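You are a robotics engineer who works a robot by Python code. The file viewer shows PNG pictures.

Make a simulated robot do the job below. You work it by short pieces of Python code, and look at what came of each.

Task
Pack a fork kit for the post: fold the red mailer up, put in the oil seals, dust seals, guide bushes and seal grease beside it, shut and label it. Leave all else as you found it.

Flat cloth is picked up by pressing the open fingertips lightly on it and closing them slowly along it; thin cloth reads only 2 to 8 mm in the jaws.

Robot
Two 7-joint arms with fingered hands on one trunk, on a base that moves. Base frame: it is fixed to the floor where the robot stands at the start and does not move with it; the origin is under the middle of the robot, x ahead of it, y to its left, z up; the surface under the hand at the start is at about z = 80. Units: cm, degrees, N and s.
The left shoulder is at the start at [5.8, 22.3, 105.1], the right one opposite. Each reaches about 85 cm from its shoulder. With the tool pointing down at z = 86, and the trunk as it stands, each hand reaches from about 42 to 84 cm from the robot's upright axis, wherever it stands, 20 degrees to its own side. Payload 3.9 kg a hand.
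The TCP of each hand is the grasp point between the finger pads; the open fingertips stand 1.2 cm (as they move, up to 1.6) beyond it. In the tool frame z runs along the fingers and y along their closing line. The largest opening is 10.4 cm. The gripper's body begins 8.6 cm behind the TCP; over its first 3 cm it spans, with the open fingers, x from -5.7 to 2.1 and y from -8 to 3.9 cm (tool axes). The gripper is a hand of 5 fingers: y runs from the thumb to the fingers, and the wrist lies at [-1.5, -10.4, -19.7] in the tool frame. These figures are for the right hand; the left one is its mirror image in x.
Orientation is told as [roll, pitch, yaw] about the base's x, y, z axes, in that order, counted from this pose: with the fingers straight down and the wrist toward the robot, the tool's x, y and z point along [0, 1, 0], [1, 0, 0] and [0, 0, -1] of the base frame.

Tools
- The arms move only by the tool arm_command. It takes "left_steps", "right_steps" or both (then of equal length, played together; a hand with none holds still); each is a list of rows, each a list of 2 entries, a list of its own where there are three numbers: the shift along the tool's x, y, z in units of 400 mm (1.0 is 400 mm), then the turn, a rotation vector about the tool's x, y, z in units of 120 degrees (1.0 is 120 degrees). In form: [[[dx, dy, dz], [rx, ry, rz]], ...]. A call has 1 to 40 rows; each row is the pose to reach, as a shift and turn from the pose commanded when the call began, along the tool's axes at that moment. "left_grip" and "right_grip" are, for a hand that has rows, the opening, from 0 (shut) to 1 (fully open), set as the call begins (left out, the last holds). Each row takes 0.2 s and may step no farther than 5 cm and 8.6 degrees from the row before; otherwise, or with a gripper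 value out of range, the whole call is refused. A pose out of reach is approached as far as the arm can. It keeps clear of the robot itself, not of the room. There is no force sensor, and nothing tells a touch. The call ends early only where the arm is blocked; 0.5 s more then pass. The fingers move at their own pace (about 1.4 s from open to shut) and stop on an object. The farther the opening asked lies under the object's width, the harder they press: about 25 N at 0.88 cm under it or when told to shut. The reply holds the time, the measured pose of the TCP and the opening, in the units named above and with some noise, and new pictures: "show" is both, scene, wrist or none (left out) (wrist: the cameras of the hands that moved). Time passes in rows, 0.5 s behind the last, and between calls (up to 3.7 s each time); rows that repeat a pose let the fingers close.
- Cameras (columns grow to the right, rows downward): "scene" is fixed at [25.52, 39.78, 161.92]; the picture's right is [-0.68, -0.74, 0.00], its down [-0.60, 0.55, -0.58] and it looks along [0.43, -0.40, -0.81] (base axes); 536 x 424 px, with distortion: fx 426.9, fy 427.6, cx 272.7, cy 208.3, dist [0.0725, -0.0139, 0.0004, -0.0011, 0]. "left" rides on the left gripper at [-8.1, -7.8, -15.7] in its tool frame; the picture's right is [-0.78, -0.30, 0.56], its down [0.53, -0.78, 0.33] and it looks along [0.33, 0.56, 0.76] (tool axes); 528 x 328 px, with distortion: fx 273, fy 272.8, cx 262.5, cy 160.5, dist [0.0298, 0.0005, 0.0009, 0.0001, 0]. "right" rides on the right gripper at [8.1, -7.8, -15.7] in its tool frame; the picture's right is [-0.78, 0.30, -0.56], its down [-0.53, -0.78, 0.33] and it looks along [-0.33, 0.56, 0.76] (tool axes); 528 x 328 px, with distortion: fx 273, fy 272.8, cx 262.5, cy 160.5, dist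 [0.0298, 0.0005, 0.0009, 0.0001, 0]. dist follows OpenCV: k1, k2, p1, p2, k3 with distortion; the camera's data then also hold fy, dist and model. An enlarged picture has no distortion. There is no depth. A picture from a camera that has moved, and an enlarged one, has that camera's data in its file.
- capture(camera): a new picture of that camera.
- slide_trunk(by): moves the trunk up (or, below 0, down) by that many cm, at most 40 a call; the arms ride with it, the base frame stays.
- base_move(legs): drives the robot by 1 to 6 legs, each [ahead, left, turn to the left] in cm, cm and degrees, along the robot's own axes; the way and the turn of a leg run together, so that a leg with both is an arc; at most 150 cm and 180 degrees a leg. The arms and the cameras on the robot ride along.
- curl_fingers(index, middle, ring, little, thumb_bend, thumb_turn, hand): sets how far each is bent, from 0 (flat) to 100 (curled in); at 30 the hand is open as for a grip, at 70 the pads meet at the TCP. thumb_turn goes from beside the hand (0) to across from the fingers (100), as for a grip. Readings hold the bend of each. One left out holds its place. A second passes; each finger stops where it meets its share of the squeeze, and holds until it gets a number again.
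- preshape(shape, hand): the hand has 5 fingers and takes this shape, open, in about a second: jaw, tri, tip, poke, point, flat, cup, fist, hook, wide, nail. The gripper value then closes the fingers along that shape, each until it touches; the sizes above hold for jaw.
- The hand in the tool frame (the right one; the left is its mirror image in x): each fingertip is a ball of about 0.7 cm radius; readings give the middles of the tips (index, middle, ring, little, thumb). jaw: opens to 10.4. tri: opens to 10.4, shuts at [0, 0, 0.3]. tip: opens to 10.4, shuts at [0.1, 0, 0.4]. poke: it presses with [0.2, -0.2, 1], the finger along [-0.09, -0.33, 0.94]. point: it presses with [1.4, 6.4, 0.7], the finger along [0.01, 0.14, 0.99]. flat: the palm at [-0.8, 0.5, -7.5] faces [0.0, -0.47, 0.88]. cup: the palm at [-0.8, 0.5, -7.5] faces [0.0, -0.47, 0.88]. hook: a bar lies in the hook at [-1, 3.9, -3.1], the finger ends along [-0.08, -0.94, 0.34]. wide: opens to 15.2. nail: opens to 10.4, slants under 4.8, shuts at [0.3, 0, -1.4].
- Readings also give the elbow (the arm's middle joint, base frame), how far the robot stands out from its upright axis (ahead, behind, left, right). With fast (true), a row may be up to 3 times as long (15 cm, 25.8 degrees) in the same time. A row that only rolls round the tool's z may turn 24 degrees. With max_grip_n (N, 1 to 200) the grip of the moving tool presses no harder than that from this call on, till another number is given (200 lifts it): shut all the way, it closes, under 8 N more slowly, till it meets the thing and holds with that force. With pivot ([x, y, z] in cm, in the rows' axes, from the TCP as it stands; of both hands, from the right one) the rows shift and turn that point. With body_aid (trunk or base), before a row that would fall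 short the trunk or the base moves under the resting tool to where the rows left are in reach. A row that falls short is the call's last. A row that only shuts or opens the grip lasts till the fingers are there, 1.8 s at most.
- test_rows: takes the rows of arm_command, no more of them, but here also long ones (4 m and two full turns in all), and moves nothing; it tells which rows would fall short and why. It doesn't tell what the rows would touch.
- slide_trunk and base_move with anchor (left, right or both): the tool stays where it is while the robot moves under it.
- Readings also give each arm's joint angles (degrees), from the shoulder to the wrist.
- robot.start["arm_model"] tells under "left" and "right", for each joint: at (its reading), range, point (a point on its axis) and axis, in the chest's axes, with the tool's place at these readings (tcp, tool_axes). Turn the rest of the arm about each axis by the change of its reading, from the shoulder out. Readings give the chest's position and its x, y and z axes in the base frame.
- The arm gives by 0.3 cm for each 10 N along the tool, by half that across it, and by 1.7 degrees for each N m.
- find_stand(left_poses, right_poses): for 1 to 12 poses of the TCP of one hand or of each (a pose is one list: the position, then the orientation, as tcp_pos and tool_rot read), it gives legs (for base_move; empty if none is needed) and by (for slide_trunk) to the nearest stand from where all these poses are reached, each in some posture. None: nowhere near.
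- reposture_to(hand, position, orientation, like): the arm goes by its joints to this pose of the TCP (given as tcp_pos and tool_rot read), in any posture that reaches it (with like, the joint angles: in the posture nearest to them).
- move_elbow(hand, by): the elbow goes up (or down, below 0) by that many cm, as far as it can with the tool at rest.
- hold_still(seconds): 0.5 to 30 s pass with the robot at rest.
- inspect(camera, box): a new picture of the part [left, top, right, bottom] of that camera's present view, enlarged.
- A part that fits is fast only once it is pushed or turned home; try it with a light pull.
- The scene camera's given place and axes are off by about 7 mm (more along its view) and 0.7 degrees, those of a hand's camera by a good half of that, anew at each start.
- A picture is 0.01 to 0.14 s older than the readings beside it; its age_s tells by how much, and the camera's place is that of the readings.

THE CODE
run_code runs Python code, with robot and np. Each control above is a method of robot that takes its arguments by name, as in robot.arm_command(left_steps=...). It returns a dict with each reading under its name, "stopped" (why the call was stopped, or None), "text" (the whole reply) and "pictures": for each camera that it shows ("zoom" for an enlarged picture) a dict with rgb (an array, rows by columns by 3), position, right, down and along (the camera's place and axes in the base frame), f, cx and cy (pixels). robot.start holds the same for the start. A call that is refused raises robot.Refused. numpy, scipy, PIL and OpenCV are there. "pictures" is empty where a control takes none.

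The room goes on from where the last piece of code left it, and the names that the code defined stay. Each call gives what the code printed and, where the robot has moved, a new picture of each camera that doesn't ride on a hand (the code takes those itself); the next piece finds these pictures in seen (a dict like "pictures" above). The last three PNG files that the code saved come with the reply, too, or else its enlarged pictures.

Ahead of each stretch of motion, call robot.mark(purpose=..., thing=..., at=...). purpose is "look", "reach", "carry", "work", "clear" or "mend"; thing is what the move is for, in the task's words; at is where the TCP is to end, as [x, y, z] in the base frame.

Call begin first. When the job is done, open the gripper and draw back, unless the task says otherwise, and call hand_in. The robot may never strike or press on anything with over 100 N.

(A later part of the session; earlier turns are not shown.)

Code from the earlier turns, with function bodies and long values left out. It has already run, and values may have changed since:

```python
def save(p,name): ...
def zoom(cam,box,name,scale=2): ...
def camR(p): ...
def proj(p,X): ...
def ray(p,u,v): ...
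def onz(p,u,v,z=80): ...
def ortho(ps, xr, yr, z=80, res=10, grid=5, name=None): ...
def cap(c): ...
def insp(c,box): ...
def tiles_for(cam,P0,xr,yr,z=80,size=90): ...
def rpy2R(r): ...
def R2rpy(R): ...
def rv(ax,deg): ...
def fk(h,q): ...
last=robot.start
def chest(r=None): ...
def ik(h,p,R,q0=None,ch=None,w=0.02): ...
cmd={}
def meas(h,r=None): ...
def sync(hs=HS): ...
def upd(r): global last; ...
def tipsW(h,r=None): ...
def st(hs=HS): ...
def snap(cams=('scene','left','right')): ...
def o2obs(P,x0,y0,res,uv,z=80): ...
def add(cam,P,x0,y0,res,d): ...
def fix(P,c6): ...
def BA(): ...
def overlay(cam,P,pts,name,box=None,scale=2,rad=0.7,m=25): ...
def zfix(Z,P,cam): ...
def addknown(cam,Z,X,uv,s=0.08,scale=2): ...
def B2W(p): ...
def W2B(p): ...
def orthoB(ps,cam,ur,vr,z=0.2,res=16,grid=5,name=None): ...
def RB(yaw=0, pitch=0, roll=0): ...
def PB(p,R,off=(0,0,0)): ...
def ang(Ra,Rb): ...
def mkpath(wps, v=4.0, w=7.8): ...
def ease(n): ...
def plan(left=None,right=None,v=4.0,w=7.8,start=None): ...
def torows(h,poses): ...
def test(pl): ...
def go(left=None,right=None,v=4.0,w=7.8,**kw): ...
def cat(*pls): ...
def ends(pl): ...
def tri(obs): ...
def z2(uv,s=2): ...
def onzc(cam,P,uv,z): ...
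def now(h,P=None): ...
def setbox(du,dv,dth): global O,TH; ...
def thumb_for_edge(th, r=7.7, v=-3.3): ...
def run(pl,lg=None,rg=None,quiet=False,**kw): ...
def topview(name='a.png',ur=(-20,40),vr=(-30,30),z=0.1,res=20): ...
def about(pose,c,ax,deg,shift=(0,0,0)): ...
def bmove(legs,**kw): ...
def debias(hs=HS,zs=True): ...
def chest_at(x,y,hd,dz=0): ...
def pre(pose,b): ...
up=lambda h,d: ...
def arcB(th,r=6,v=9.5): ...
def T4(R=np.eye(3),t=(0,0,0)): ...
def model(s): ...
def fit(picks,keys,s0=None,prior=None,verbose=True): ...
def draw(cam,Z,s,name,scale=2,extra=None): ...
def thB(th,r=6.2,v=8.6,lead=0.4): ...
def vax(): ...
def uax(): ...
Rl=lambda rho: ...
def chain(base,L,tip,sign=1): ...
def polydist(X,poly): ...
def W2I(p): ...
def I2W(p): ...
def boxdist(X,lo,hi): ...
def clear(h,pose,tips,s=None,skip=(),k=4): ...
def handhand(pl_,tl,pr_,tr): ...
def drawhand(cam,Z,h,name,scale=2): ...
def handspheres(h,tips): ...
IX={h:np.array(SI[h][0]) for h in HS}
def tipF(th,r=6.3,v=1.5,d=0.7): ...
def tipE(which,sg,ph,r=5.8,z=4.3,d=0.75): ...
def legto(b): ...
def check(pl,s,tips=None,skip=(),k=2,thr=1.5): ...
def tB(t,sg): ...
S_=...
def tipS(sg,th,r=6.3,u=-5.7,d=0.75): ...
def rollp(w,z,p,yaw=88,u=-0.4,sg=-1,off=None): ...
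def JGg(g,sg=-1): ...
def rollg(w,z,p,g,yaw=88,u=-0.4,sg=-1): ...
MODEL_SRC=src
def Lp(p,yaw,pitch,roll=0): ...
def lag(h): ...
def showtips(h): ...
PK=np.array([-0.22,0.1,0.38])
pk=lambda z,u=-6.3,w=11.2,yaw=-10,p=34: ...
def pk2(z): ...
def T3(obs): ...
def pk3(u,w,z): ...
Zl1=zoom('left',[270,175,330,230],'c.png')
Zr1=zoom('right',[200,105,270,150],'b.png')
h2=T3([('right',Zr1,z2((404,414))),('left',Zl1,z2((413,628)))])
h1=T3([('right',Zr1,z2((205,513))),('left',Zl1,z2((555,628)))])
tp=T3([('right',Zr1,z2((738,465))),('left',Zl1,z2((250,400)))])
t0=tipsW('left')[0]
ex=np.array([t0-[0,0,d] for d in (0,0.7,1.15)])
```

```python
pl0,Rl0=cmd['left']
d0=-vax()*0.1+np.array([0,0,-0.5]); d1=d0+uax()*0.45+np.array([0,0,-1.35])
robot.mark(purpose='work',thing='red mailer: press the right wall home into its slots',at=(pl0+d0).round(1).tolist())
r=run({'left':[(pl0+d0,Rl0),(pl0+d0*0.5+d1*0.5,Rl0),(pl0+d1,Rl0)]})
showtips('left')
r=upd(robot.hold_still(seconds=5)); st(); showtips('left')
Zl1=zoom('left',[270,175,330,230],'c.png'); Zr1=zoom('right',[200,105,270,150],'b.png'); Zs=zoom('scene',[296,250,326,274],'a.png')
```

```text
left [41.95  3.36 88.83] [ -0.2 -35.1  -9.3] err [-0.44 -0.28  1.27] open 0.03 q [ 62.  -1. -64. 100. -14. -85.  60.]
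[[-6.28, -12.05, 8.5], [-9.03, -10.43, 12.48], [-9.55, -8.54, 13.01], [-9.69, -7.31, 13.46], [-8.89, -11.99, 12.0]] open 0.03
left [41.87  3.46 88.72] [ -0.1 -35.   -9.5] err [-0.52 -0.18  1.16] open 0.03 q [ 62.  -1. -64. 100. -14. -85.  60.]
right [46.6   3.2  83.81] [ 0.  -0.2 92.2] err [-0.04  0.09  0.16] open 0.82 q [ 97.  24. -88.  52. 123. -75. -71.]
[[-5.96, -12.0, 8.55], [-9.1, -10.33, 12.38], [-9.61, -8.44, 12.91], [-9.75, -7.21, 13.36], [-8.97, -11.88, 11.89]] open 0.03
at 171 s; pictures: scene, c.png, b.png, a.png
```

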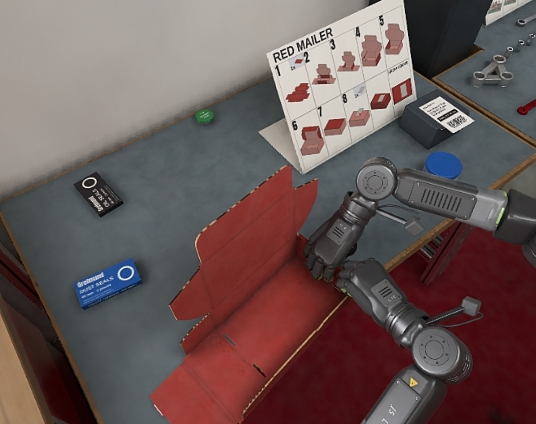

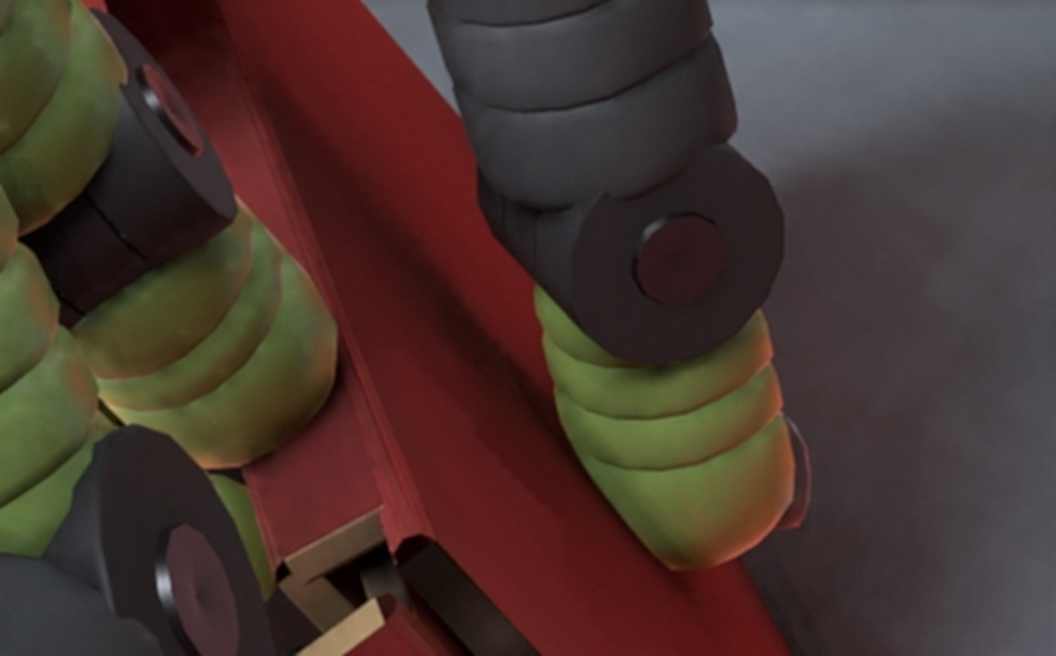

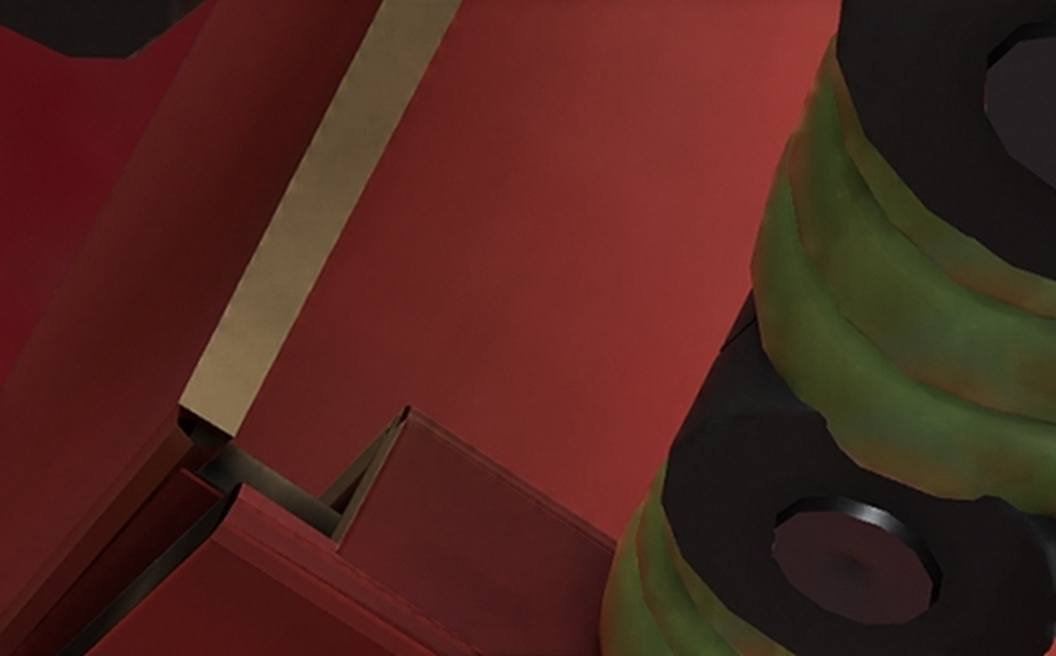

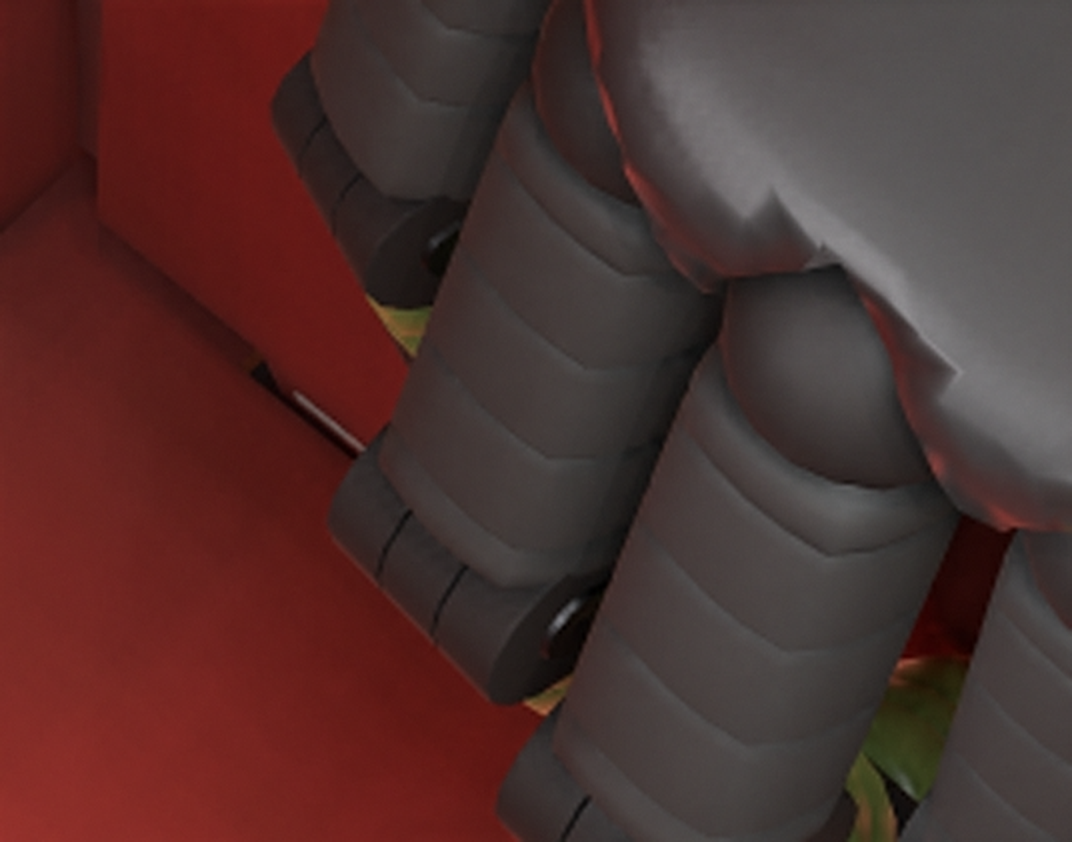

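```python
r=upd(robot.hold_still(seconds=5)); st(); showtips('left')
Zl1=zoom('left',[270,175,330,230],'c.png'); Zr1=zoom('right',[200,105,270,150],'b.png'); Zs=zoom('scene',[296,250,326,274],'a.png')
```

```text
left [42.14  3.46 88.66] [ -0.2 -35.   -9.4] err [-0.25 -0.18  1.1 ] open 0.03 q [ 62.  -1. -64.  99. -14. -85.  60.]
right [46.6   3.2  83.81] [-0.1 -0.2 92.2] err [-0.04  0.09  0.16] open 0.82 q [ 97.  25. -88.  53. 123. -75. -71.]
[[-5.91, -11.99, 8.45], [-8.83, -10.33, 12.31], [-9.34, -8.44, 12.85], [-9.49, -7.21, 13.29], [-8.7, -11.89, 11.84]] open 0.03
at 176 s; pictures: scene, c.png, b.png, a.png
```

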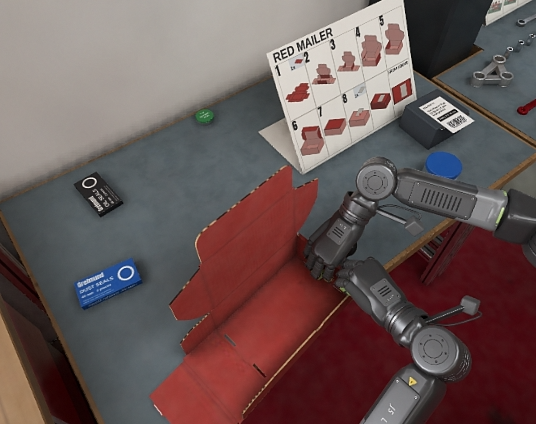

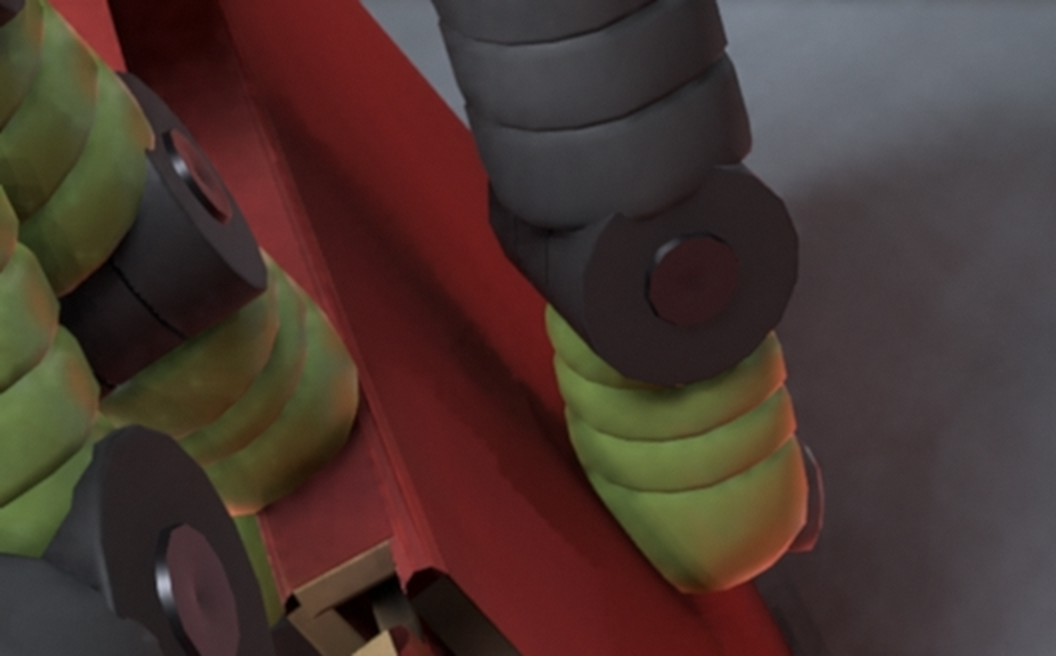

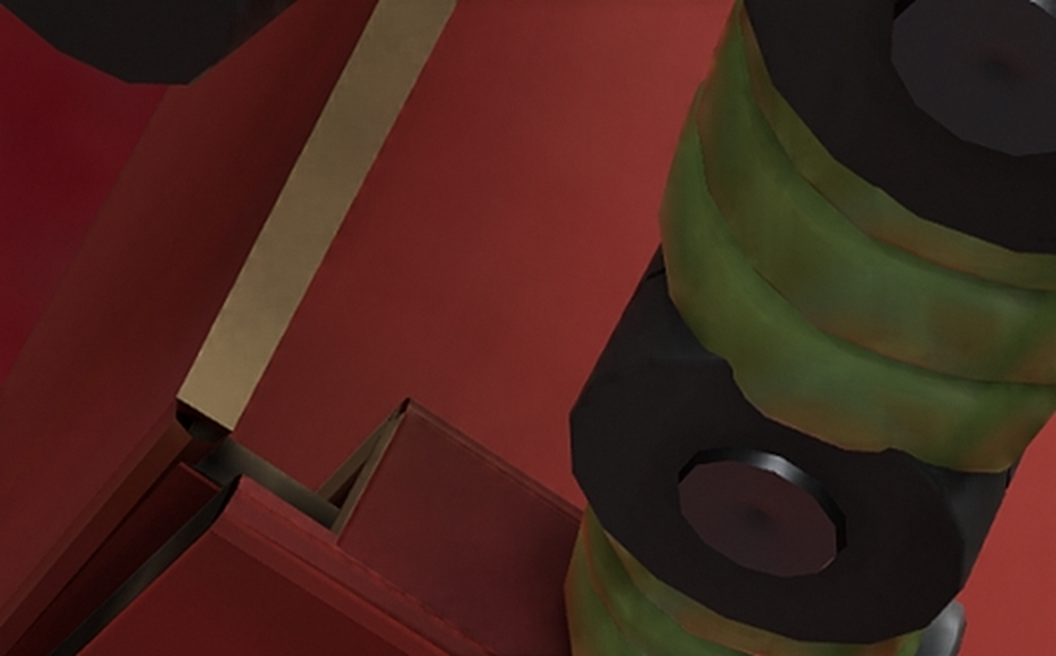

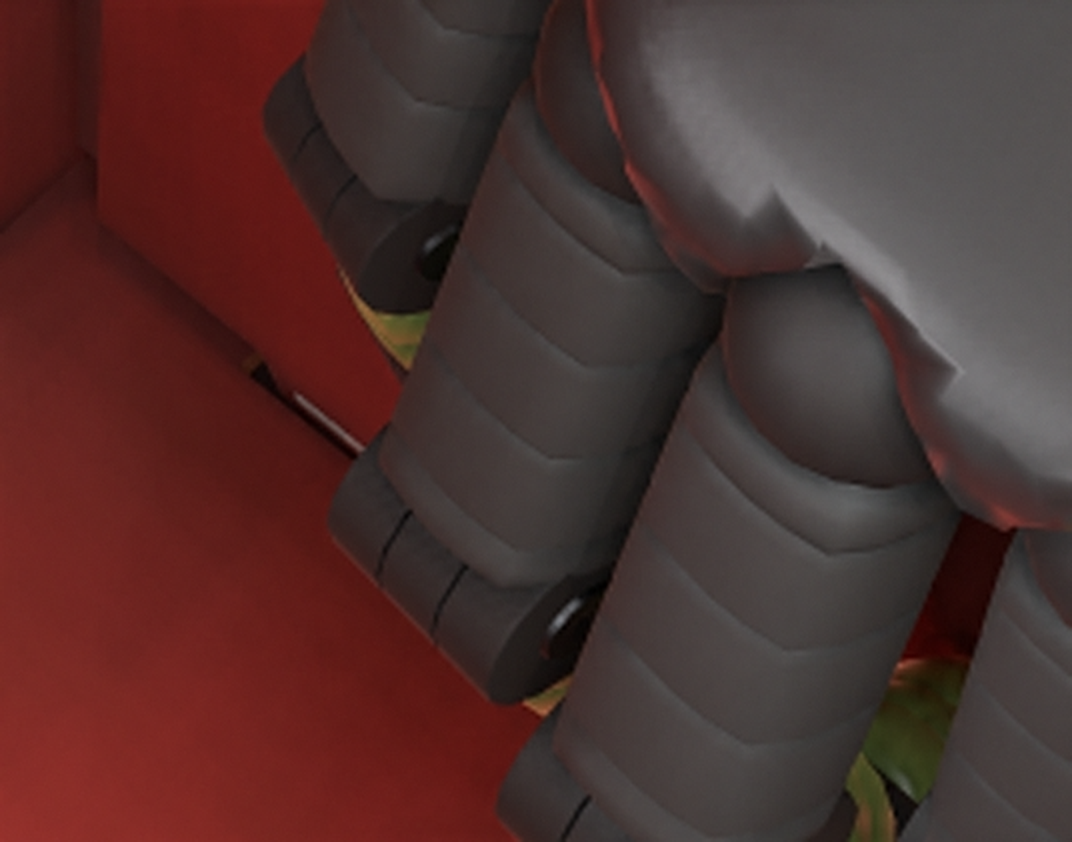

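```python
p0,R0=cmd['right']
robot.mark(purpose='clear',thing='red mailer: right wall',at=p0.round(1).tolist())
pp=p0+vax()*0.35+[0,0,0.2]
r=run({'right':[(pp,R0),(pp,R0)]},rg=0.3)
showtips('right')
Zs=zoom('scene',[290,245,340,285],'a.png'); Zl1=zoom('left',[270,175,330,230],'c.png')
```

```text
right [46.62  3.47 83.94] [-0.1 -0.3 92.2] err [-0.02  0.01  0.09] open 3.39 q [ 97.  24. -88.  52. 123. -75. -71.]
[[-2.18, -9.7, 3.54], [-0.48, -9.52, 3.57], [1.12, -9.54, 3.94], [2.58, -9.28, 5.23], [-1.5, -14.25, 3.68]] open 3.39
at 177 s; pictures: scene, a.png, c.png
```

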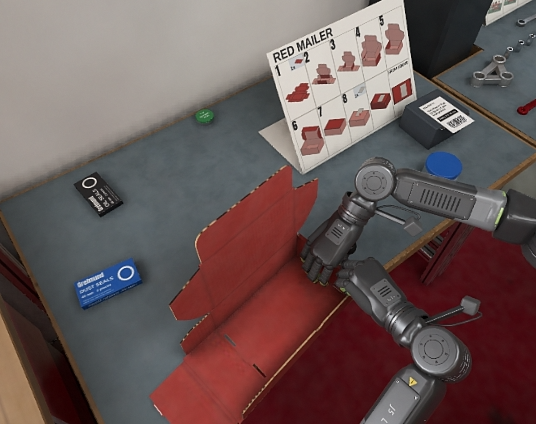

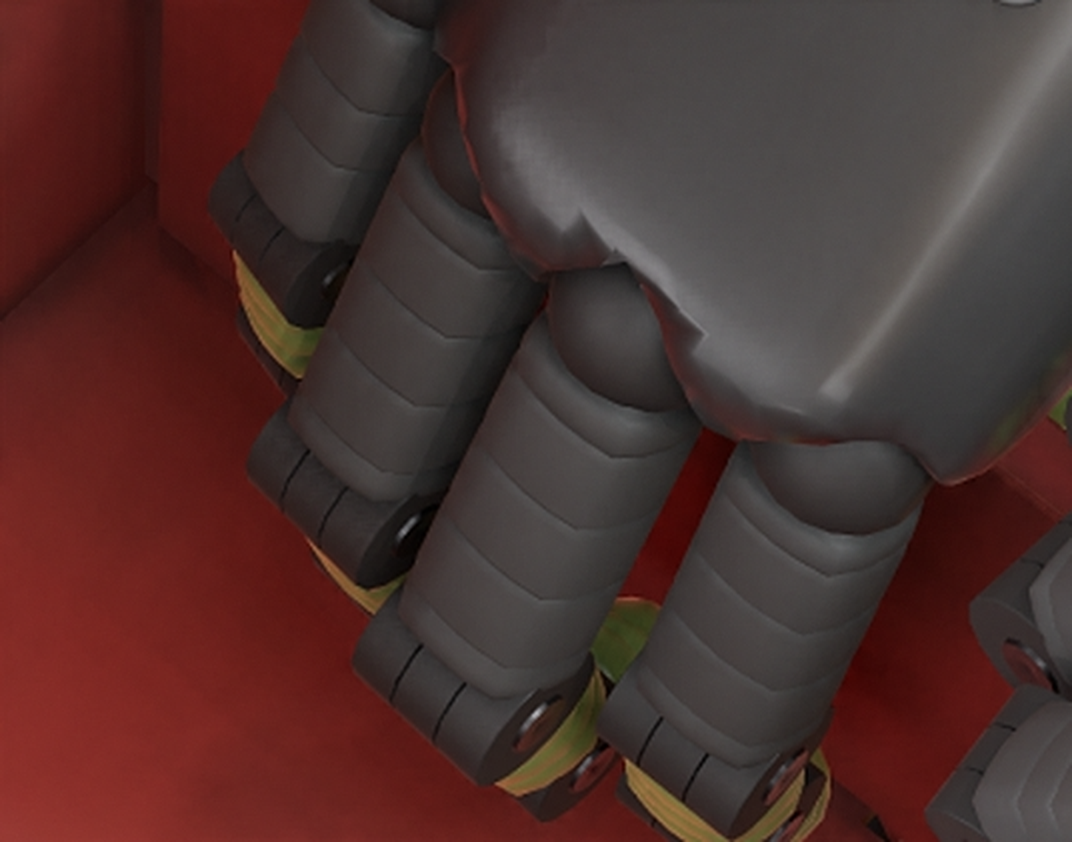

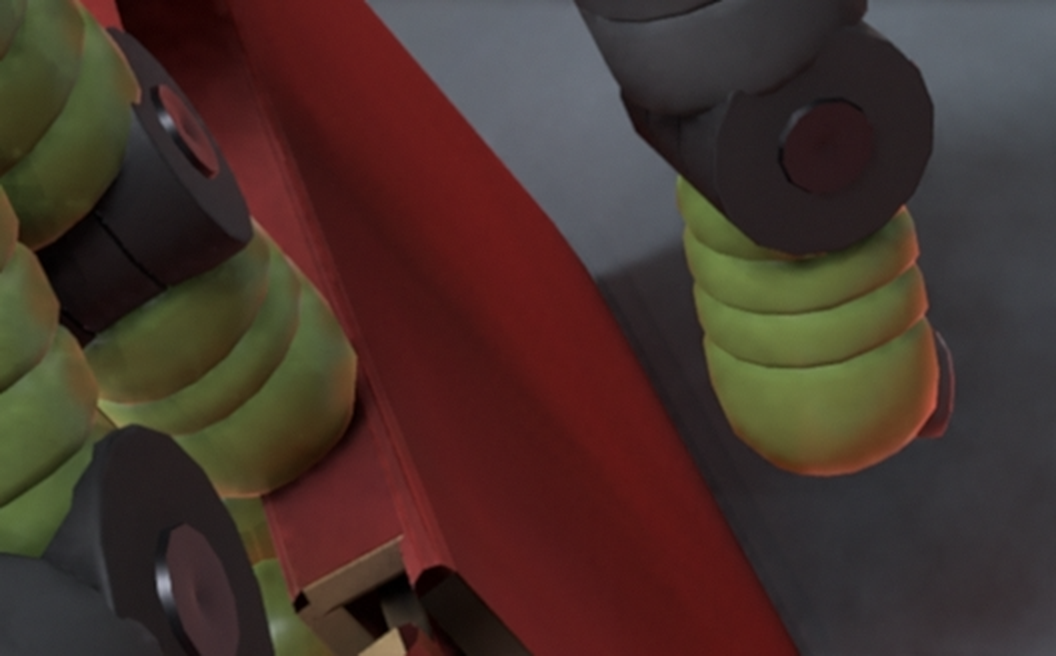

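```python
robot.mark(purpose='clear',thing='red mailer: right wall',at=pk3(-8.5,10.5,11.5)[0].round(1).tolist())
r=run({'left':[pk3(-5.95,11.8,8.2),pk3(-6.1,11.8,9.3),pk3(-7.2,11.3,10.6),pk3(-8.5,10.5,11.5)]})
Zs=zoom('scene',[285,235,365,305],'a.png'); Zl1=zoom('left',[250,150,400,280],'c.png'); Zr1=zoom('right',[160,70,360,220],'b.png')
```

```text
left [39.09  4.94 92.04] [  0.  -34.3  -9.3] err [-0.32  0.02  0.28] open 0.03 q [ 63.  -1. -62. 108. -13. -94.  56.]
at 179 s; pictures: scene, a.png, c.png, b.png
```

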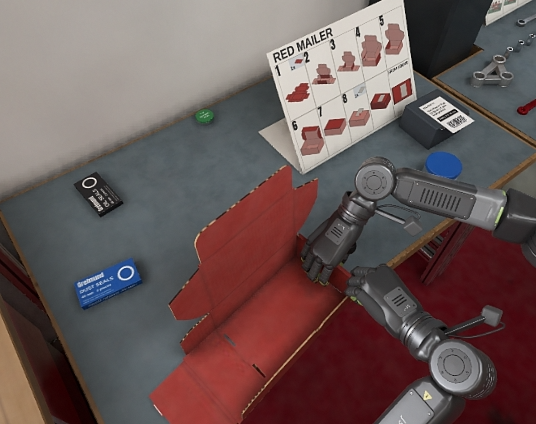

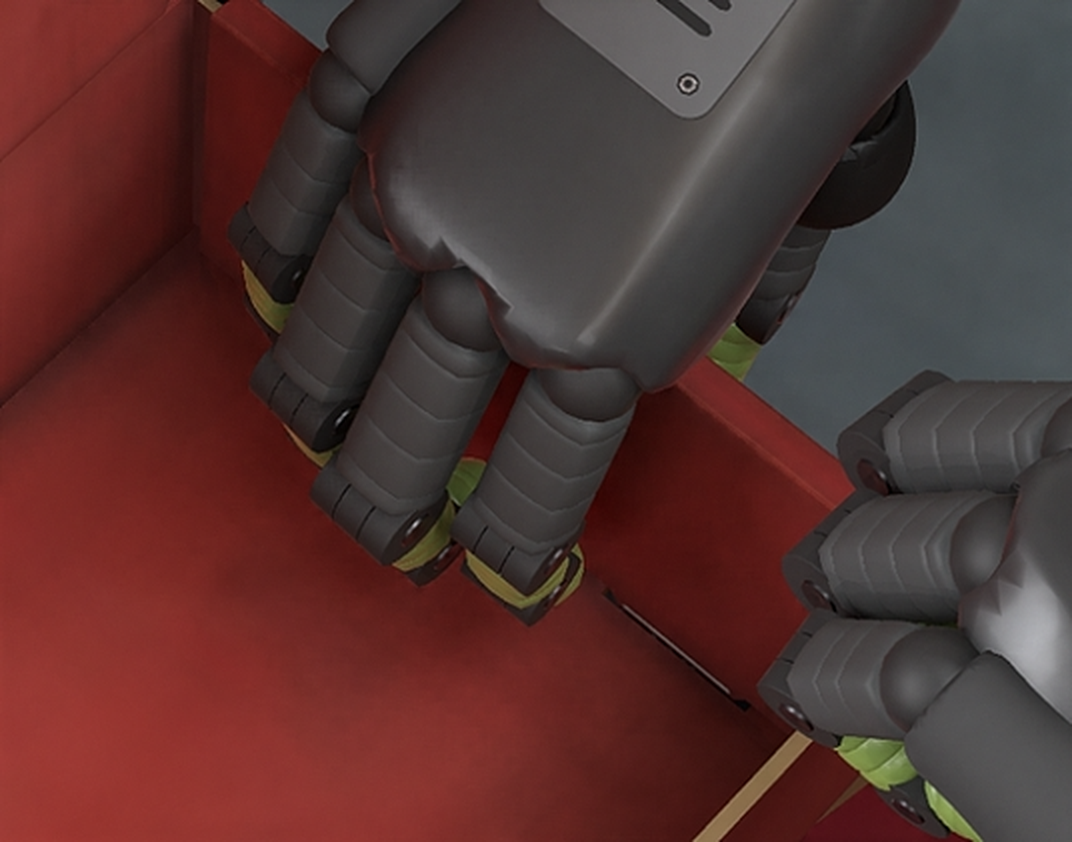

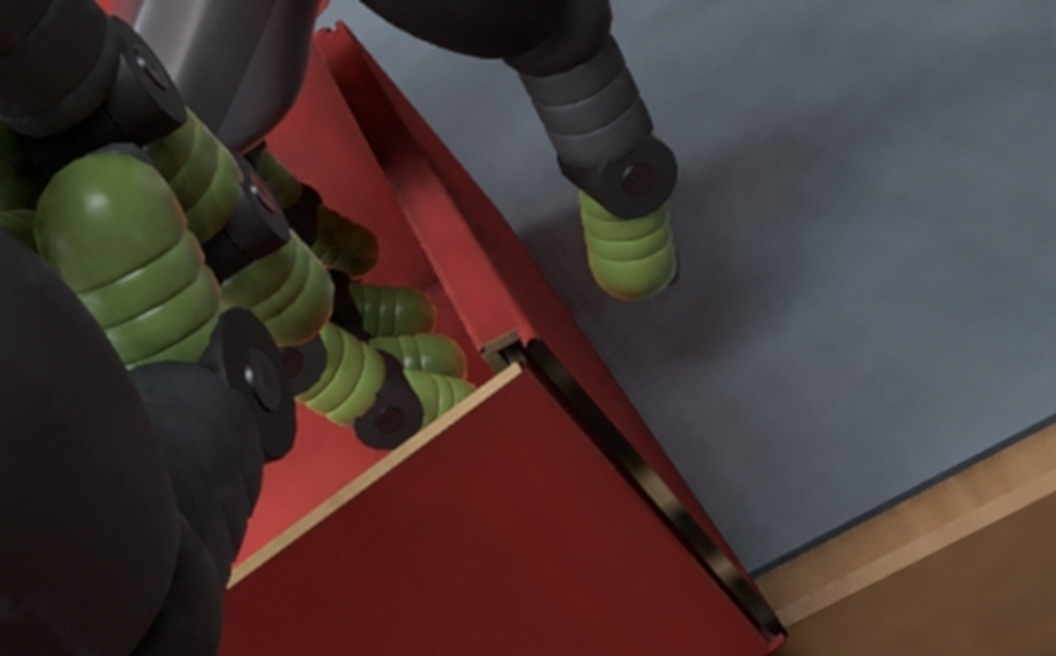

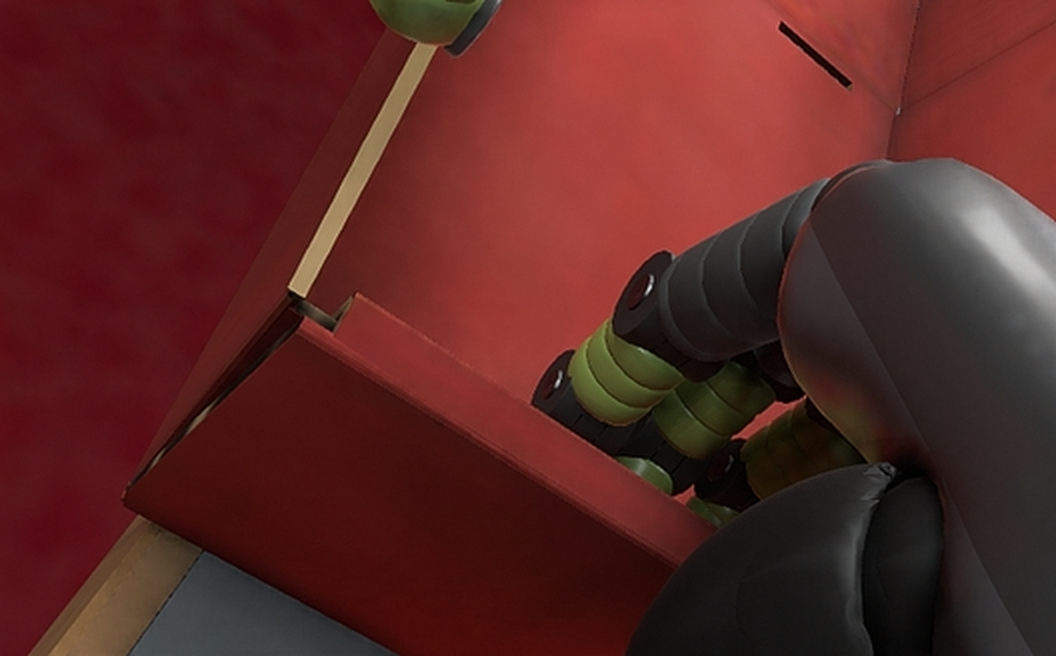

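```python
import linecache
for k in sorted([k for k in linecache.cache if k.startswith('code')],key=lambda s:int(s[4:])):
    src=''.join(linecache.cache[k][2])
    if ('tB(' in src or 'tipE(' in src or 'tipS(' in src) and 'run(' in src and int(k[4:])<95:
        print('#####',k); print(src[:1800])
Zs2=zoom('scene',[140,140,400,424],'a.png')
Zr=zoom('right',[100,40,420,328],'b.png')
Zl=zoom('left',[240,120,440,320],'c.png')
```

```text
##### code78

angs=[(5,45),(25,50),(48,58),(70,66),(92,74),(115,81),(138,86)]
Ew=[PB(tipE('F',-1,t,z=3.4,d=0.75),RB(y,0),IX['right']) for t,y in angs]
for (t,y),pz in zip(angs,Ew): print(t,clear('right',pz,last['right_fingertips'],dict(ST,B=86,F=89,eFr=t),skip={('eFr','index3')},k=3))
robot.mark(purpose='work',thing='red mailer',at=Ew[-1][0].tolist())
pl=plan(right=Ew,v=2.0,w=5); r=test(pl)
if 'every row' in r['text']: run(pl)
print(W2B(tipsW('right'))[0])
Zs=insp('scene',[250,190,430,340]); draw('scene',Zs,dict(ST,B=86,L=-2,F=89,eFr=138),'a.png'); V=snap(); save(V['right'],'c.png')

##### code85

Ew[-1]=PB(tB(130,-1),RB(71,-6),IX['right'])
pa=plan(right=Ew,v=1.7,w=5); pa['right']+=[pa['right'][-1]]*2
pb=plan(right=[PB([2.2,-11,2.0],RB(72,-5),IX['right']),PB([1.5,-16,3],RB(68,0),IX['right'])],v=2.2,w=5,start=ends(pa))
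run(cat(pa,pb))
at 179 s; pictures: a.png, b.png, c.png
```

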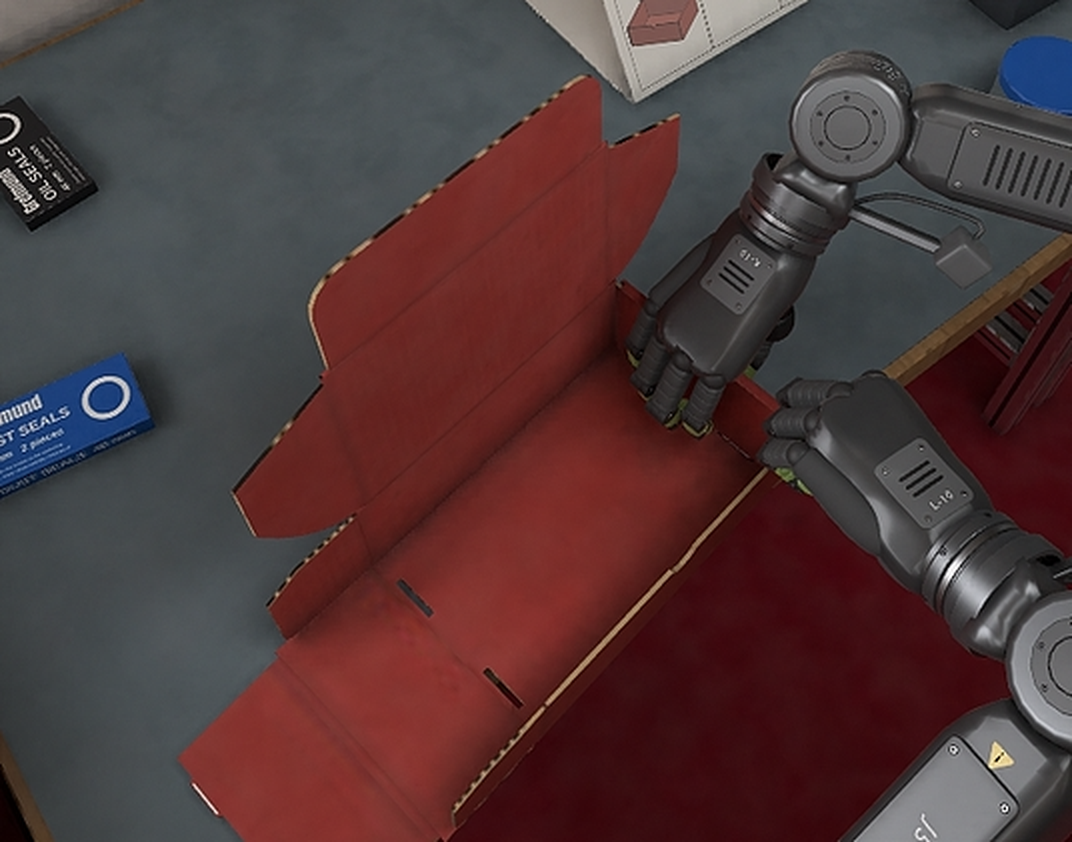

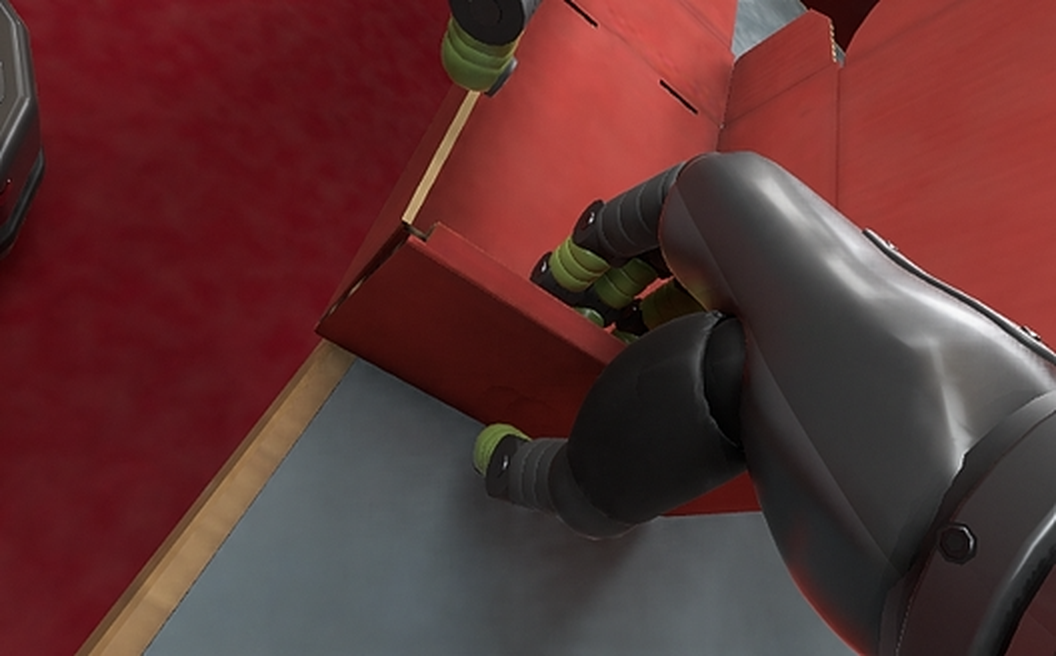

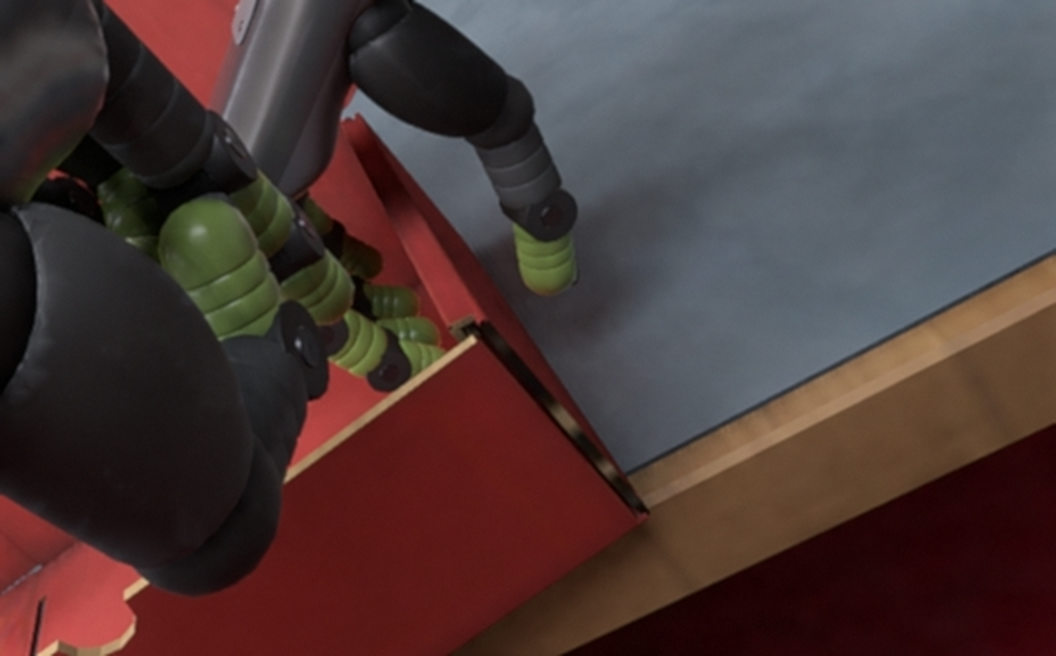

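```python
src=MODEL_SRC.replace("[0,0.65*sg,0]","[0,0.7*sg,0]"); exec(src); MODEL_SRC=src
s0=dict(S_); s0.update(sr=90,ir=180,F=89,kr=-7,B=86,L=2)
picks=[('scene',Zs2,{('wl',6):(232,493),('wr',6):(679,115),('il',2):(178,760),('slotBl',0):(415,597),('slotFl',0):(503,688),('eBl',3):(267,605),('eFl',3):(454,812),('sr',2):(622,279)}),
('right',Zr,{('ir',0):(437,224),('sr',1):(408,235),('sr',0):(315,331),('sr',3):(660,517),('F',3):(407,221),('slotBl',0):(679,97),('slotFl',0):(581,11)}),
('left',Zl,{('ir',0):(453,328),('sr',1):(486,324),('F',3):(474,338),('sr',0):(648,515),('sr',2):(357,116)})]
s=fit(picks,['du','dv','yaw','sr','F','B','L'],s0)
draw('scene',Zs2,s,'a.png'); draw('right',Zr,s,'b.png'); s_now=s
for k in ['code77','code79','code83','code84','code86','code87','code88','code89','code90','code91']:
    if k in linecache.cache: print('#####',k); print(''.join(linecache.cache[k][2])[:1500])
```

```text
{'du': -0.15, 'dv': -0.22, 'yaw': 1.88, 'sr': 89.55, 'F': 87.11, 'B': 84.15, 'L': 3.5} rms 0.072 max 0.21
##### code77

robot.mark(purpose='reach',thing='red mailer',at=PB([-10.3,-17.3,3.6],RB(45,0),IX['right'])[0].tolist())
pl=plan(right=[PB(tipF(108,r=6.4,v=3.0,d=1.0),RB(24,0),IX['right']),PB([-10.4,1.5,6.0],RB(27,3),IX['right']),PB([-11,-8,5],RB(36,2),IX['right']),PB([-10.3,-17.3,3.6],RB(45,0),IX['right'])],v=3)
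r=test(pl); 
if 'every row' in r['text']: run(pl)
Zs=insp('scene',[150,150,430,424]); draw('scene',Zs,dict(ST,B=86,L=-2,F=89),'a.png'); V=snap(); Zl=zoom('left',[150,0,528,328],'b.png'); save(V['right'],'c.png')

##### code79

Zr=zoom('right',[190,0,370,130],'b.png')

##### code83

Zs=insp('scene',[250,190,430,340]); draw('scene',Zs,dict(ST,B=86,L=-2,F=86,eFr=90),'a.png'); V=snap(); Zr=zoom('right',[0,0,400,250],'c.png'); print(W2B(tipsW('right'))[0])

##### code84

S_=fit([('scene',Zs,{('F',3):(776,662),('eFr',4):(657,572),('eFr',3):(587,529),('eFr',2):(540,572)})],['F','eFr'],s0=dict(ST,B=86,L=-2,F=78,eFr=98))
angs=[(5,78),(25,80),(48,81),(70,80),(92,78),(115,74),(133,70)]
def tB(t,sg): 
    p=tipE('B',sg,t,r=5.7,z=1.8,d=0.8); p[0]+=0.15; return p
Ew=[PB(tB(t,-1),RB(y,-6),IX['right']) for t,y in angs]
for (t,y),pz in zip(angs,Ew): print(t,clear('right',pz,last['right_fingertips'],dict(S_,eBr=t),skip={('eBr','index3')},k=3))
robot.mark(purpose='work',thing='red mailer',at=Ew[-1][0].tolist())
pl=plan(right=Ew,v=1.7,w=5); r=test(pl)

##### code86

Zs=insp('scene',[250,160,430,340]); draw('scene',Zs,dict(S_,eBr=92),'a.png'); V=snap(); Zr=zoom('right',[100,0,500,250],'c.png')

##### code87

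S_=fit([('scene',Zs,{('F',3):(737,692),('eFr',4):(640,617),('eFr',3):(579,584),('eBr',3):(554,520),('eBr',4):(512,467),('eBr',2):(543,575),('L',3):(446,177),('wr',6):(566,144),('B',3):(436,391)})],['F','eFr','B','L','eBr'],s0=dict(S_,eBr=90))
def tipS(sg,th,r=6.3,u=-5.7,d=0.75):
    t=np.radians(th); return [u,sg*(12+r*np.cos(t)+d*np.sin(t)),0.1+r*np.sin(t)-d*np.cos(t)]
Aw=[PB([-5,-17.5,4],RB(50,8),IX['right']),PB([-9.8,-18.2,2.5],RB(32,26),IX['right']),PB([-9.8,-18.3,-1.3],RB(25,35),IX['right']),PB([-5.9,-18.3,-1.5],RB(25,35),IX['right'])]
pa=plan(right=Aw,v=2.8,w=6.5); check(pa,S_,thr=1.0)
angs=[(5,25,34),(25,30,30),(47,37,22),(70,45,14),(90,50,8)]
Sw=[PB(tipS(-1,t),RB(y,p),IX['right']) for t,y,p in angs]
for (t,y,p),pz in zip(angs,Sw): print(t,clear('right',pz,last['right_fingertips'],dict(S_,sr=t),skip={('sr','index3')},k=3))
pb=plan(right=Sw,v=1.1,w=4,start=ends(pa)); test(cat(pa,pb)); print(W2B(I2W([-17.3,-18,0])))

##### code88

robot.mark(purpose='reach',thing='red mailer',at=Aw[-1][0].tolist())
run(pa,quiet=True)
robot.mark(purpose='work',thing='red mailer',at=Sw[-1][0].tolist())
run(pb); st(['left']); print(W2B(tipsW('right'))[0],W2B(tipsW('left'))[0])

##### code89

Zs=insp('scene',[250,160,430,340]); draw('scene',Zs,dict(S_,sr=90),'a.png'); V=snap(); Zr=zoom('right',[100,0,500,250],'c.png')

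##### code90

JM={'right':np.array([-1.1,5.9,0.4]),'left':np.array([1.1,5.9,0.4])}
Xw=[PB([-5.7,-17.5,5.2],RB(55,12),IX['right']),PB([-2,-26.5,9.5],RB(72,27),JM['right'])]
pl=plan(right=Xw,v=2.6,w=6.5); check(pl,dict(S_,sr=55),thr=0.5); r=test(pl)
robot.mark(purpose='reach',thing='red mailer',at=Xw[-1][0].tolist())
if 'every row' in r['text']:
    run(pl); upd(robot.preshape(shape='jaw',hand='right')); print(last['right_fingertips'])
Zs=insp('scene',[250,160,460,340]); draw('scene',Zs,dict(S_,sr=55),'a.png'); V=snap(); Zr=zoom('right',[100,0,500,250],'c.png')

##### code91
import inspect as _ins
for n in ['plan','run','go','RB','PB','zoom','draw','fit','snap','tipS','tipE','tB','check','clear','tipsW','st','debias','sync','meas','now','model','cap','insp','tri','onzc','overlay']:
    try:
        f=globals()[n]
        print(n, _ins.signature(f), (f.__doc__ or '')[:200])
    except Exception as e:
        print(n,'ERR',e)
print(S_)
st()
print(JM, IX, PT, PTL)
at 179 s; pictures: a.png, b.png
```

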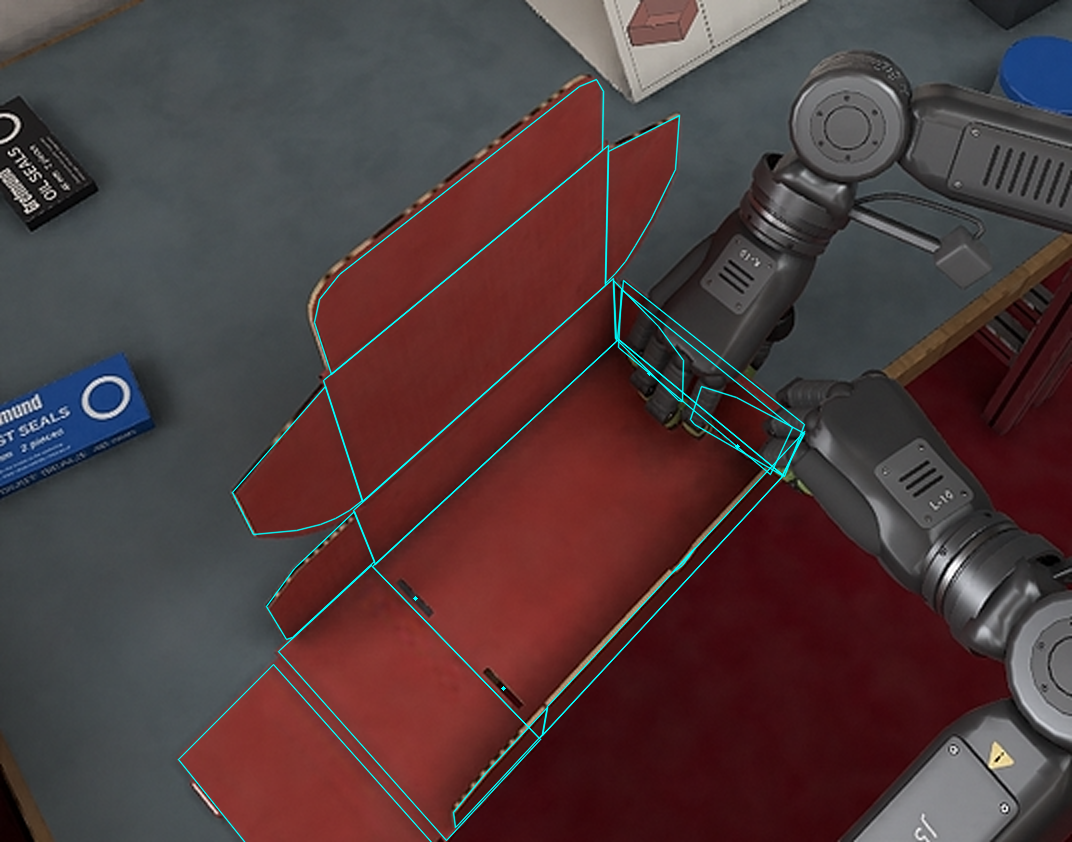

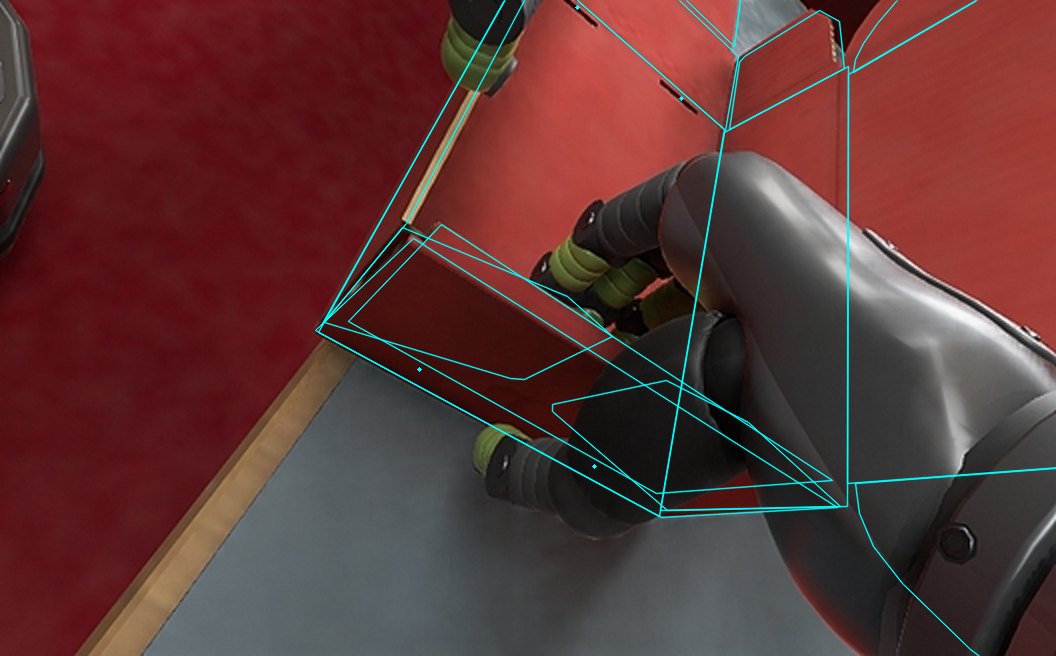

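```python
setbox(s_now['du'],s_now['dv'],s_now['yaw'])
S_.update(sr=89.6,ir=180,kr=-7,F=87.1,B=85,L=2.6,eFr=90,eBr=90)
for vv in (-12,0,12,18,25):
    a=W2I(B2W([0,vv,0])); b=W2I(B2W([1,vv,0])); print(vv,'edge u',round((-17.3-a[0])/(b[0]-a[0]),2))
debias(['left'])
PKr=np.array([0.22,0.1,0.38]); tipsPKl=last['left_fingertips']; tipsPKr=(np.array(tipsPKl)*[-1,1,1]).tolist()
tipsIXl=[list(IX['left']),[0.9,-0.93,-5.63],[2.49,-1.1,-6.18],[3.96,-1.18,-6.49],[-0.66,-0.26,-3.98]]
def hold_r(z,u=1.0,v=-0.3,yaw=80,p=13): return PB([u,v,z],RB(yaw,p),PKr)
print('holder',clear('right',hold_r(0.9),tipsPKr,S_,skip={('base','index3'),('table','index3')},k=5))
angsF=[(5,45),(25,50),(48,58),(70,66),(92,74),(115,81),(132,85)]
def tF(t):
    p=tipE('F',1,t,r=5.7,z=2.0,d=0.8); p[0]-=0.1; return p
EF=[PB(tF(t),RB(-y,-6),IX['left']) for t,y in angsF]
for (t,y),pz in zip(angsF,EF): print('F',t,clear('left',pz,tipsIXl,dict(S_,eFl=t),skip={('eFl','index3')},k=3),handhand(pz,tipsIXl,hold_r(0.9),tipsPKr))
angsB=[(5,78),(25,80),(48,81),(70,80),(92,78),(115,74),(132,71)]
EB=[PB(tB(t,1),RB(-y,-6),IX['left']) for t,y in angsB]
for (t,y),pz in zip(angsB,EB): print('B',t,clear('left',pz,tipsIXl,dict(S_,eFl=92,eBl=t),skip={('eBl','index3')},k=3),handhand(pz,tipsIXl,hold_r(0.9),tipsPKr))
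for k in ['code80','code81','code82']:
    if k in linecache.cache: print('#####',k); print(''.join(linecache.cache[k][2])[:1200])
```

```text
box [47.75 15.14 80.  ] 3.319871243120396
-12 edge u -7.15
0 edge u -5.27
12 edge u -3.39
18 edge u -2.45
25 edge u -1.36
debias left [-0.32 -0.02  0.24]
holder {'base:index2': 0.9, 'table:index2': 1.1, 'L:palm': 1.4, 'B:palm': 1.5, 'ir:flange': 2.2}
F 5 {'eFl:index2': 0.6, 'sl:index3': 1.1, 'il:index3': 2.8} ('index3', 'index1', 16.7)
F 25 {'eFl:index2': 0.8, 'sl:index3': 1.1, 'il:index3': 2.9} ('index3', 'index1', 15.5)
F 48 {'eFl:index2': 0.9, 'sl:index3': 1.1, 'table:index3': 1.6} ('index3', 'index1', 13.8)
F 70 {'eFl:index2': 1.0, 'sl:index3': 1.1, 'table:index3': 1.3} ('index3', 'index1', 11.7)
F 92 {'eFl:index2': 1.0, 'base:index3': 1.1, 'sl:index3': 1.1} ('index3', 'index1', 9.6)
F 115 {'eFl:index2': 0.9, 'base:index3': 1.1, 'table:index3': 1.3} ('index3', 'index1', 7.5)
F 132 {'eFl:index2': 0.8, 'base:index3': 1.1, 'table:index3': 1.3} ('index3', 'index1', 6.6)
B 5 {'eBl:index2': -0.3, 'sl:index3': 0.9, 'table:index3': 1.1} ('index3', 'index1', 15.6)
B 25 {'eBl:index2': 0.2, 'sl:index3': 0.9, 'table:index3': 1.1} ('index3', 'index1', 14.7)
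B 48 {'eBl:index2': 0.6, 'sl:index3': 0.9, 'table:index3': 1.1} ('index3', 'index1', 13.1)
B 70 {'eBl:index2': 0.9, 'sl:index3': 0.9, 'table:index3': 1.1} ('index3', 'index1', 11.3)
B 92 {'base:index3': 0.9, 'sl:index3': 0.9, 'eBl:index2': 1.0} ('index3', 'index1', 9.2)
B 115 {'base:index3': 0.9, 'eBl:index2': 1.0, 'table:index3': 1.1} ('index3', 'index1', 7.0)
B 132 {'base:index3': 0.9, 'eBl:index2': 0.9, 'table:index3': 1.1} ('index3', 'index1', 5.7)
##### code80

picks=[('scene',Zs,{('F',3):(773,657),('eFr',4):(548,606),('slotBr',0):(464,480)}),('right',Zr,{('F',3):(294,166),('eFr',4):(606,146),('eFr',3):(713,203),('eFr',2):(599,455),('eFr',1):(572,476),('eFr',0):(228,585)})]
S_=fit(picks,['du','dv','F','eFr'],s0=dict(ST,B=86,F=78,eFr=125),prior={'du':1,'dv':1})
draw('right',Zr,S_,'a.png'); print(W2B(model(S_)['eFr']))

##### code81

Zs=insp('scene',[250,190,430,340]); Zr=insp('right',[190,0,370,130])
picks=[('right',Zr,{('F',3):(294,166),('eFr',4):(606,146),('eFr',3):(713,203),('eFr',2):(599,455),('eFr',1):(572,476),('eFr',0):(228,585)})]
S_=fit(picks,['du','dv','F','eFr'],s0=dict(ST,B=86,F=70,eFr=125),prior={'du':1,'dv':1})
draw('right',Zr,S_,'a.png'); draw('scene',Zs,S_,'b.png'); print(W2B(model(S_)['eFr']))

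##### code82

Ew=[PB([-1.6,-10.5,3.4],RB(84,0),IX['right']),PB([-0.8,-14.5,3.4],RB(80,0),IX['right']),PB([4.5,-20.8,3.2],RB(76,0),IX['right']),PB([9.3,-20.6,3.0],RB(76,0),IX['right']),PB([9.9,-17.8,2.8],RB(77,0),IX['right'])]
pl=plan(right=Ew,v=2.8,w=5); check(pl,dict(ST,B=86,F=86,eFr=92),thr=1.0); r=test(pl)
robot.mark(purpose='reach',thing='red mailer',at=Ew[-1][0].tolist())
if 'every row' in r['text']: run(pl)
at 179 s; pictures: none, as the robot has not moved
```

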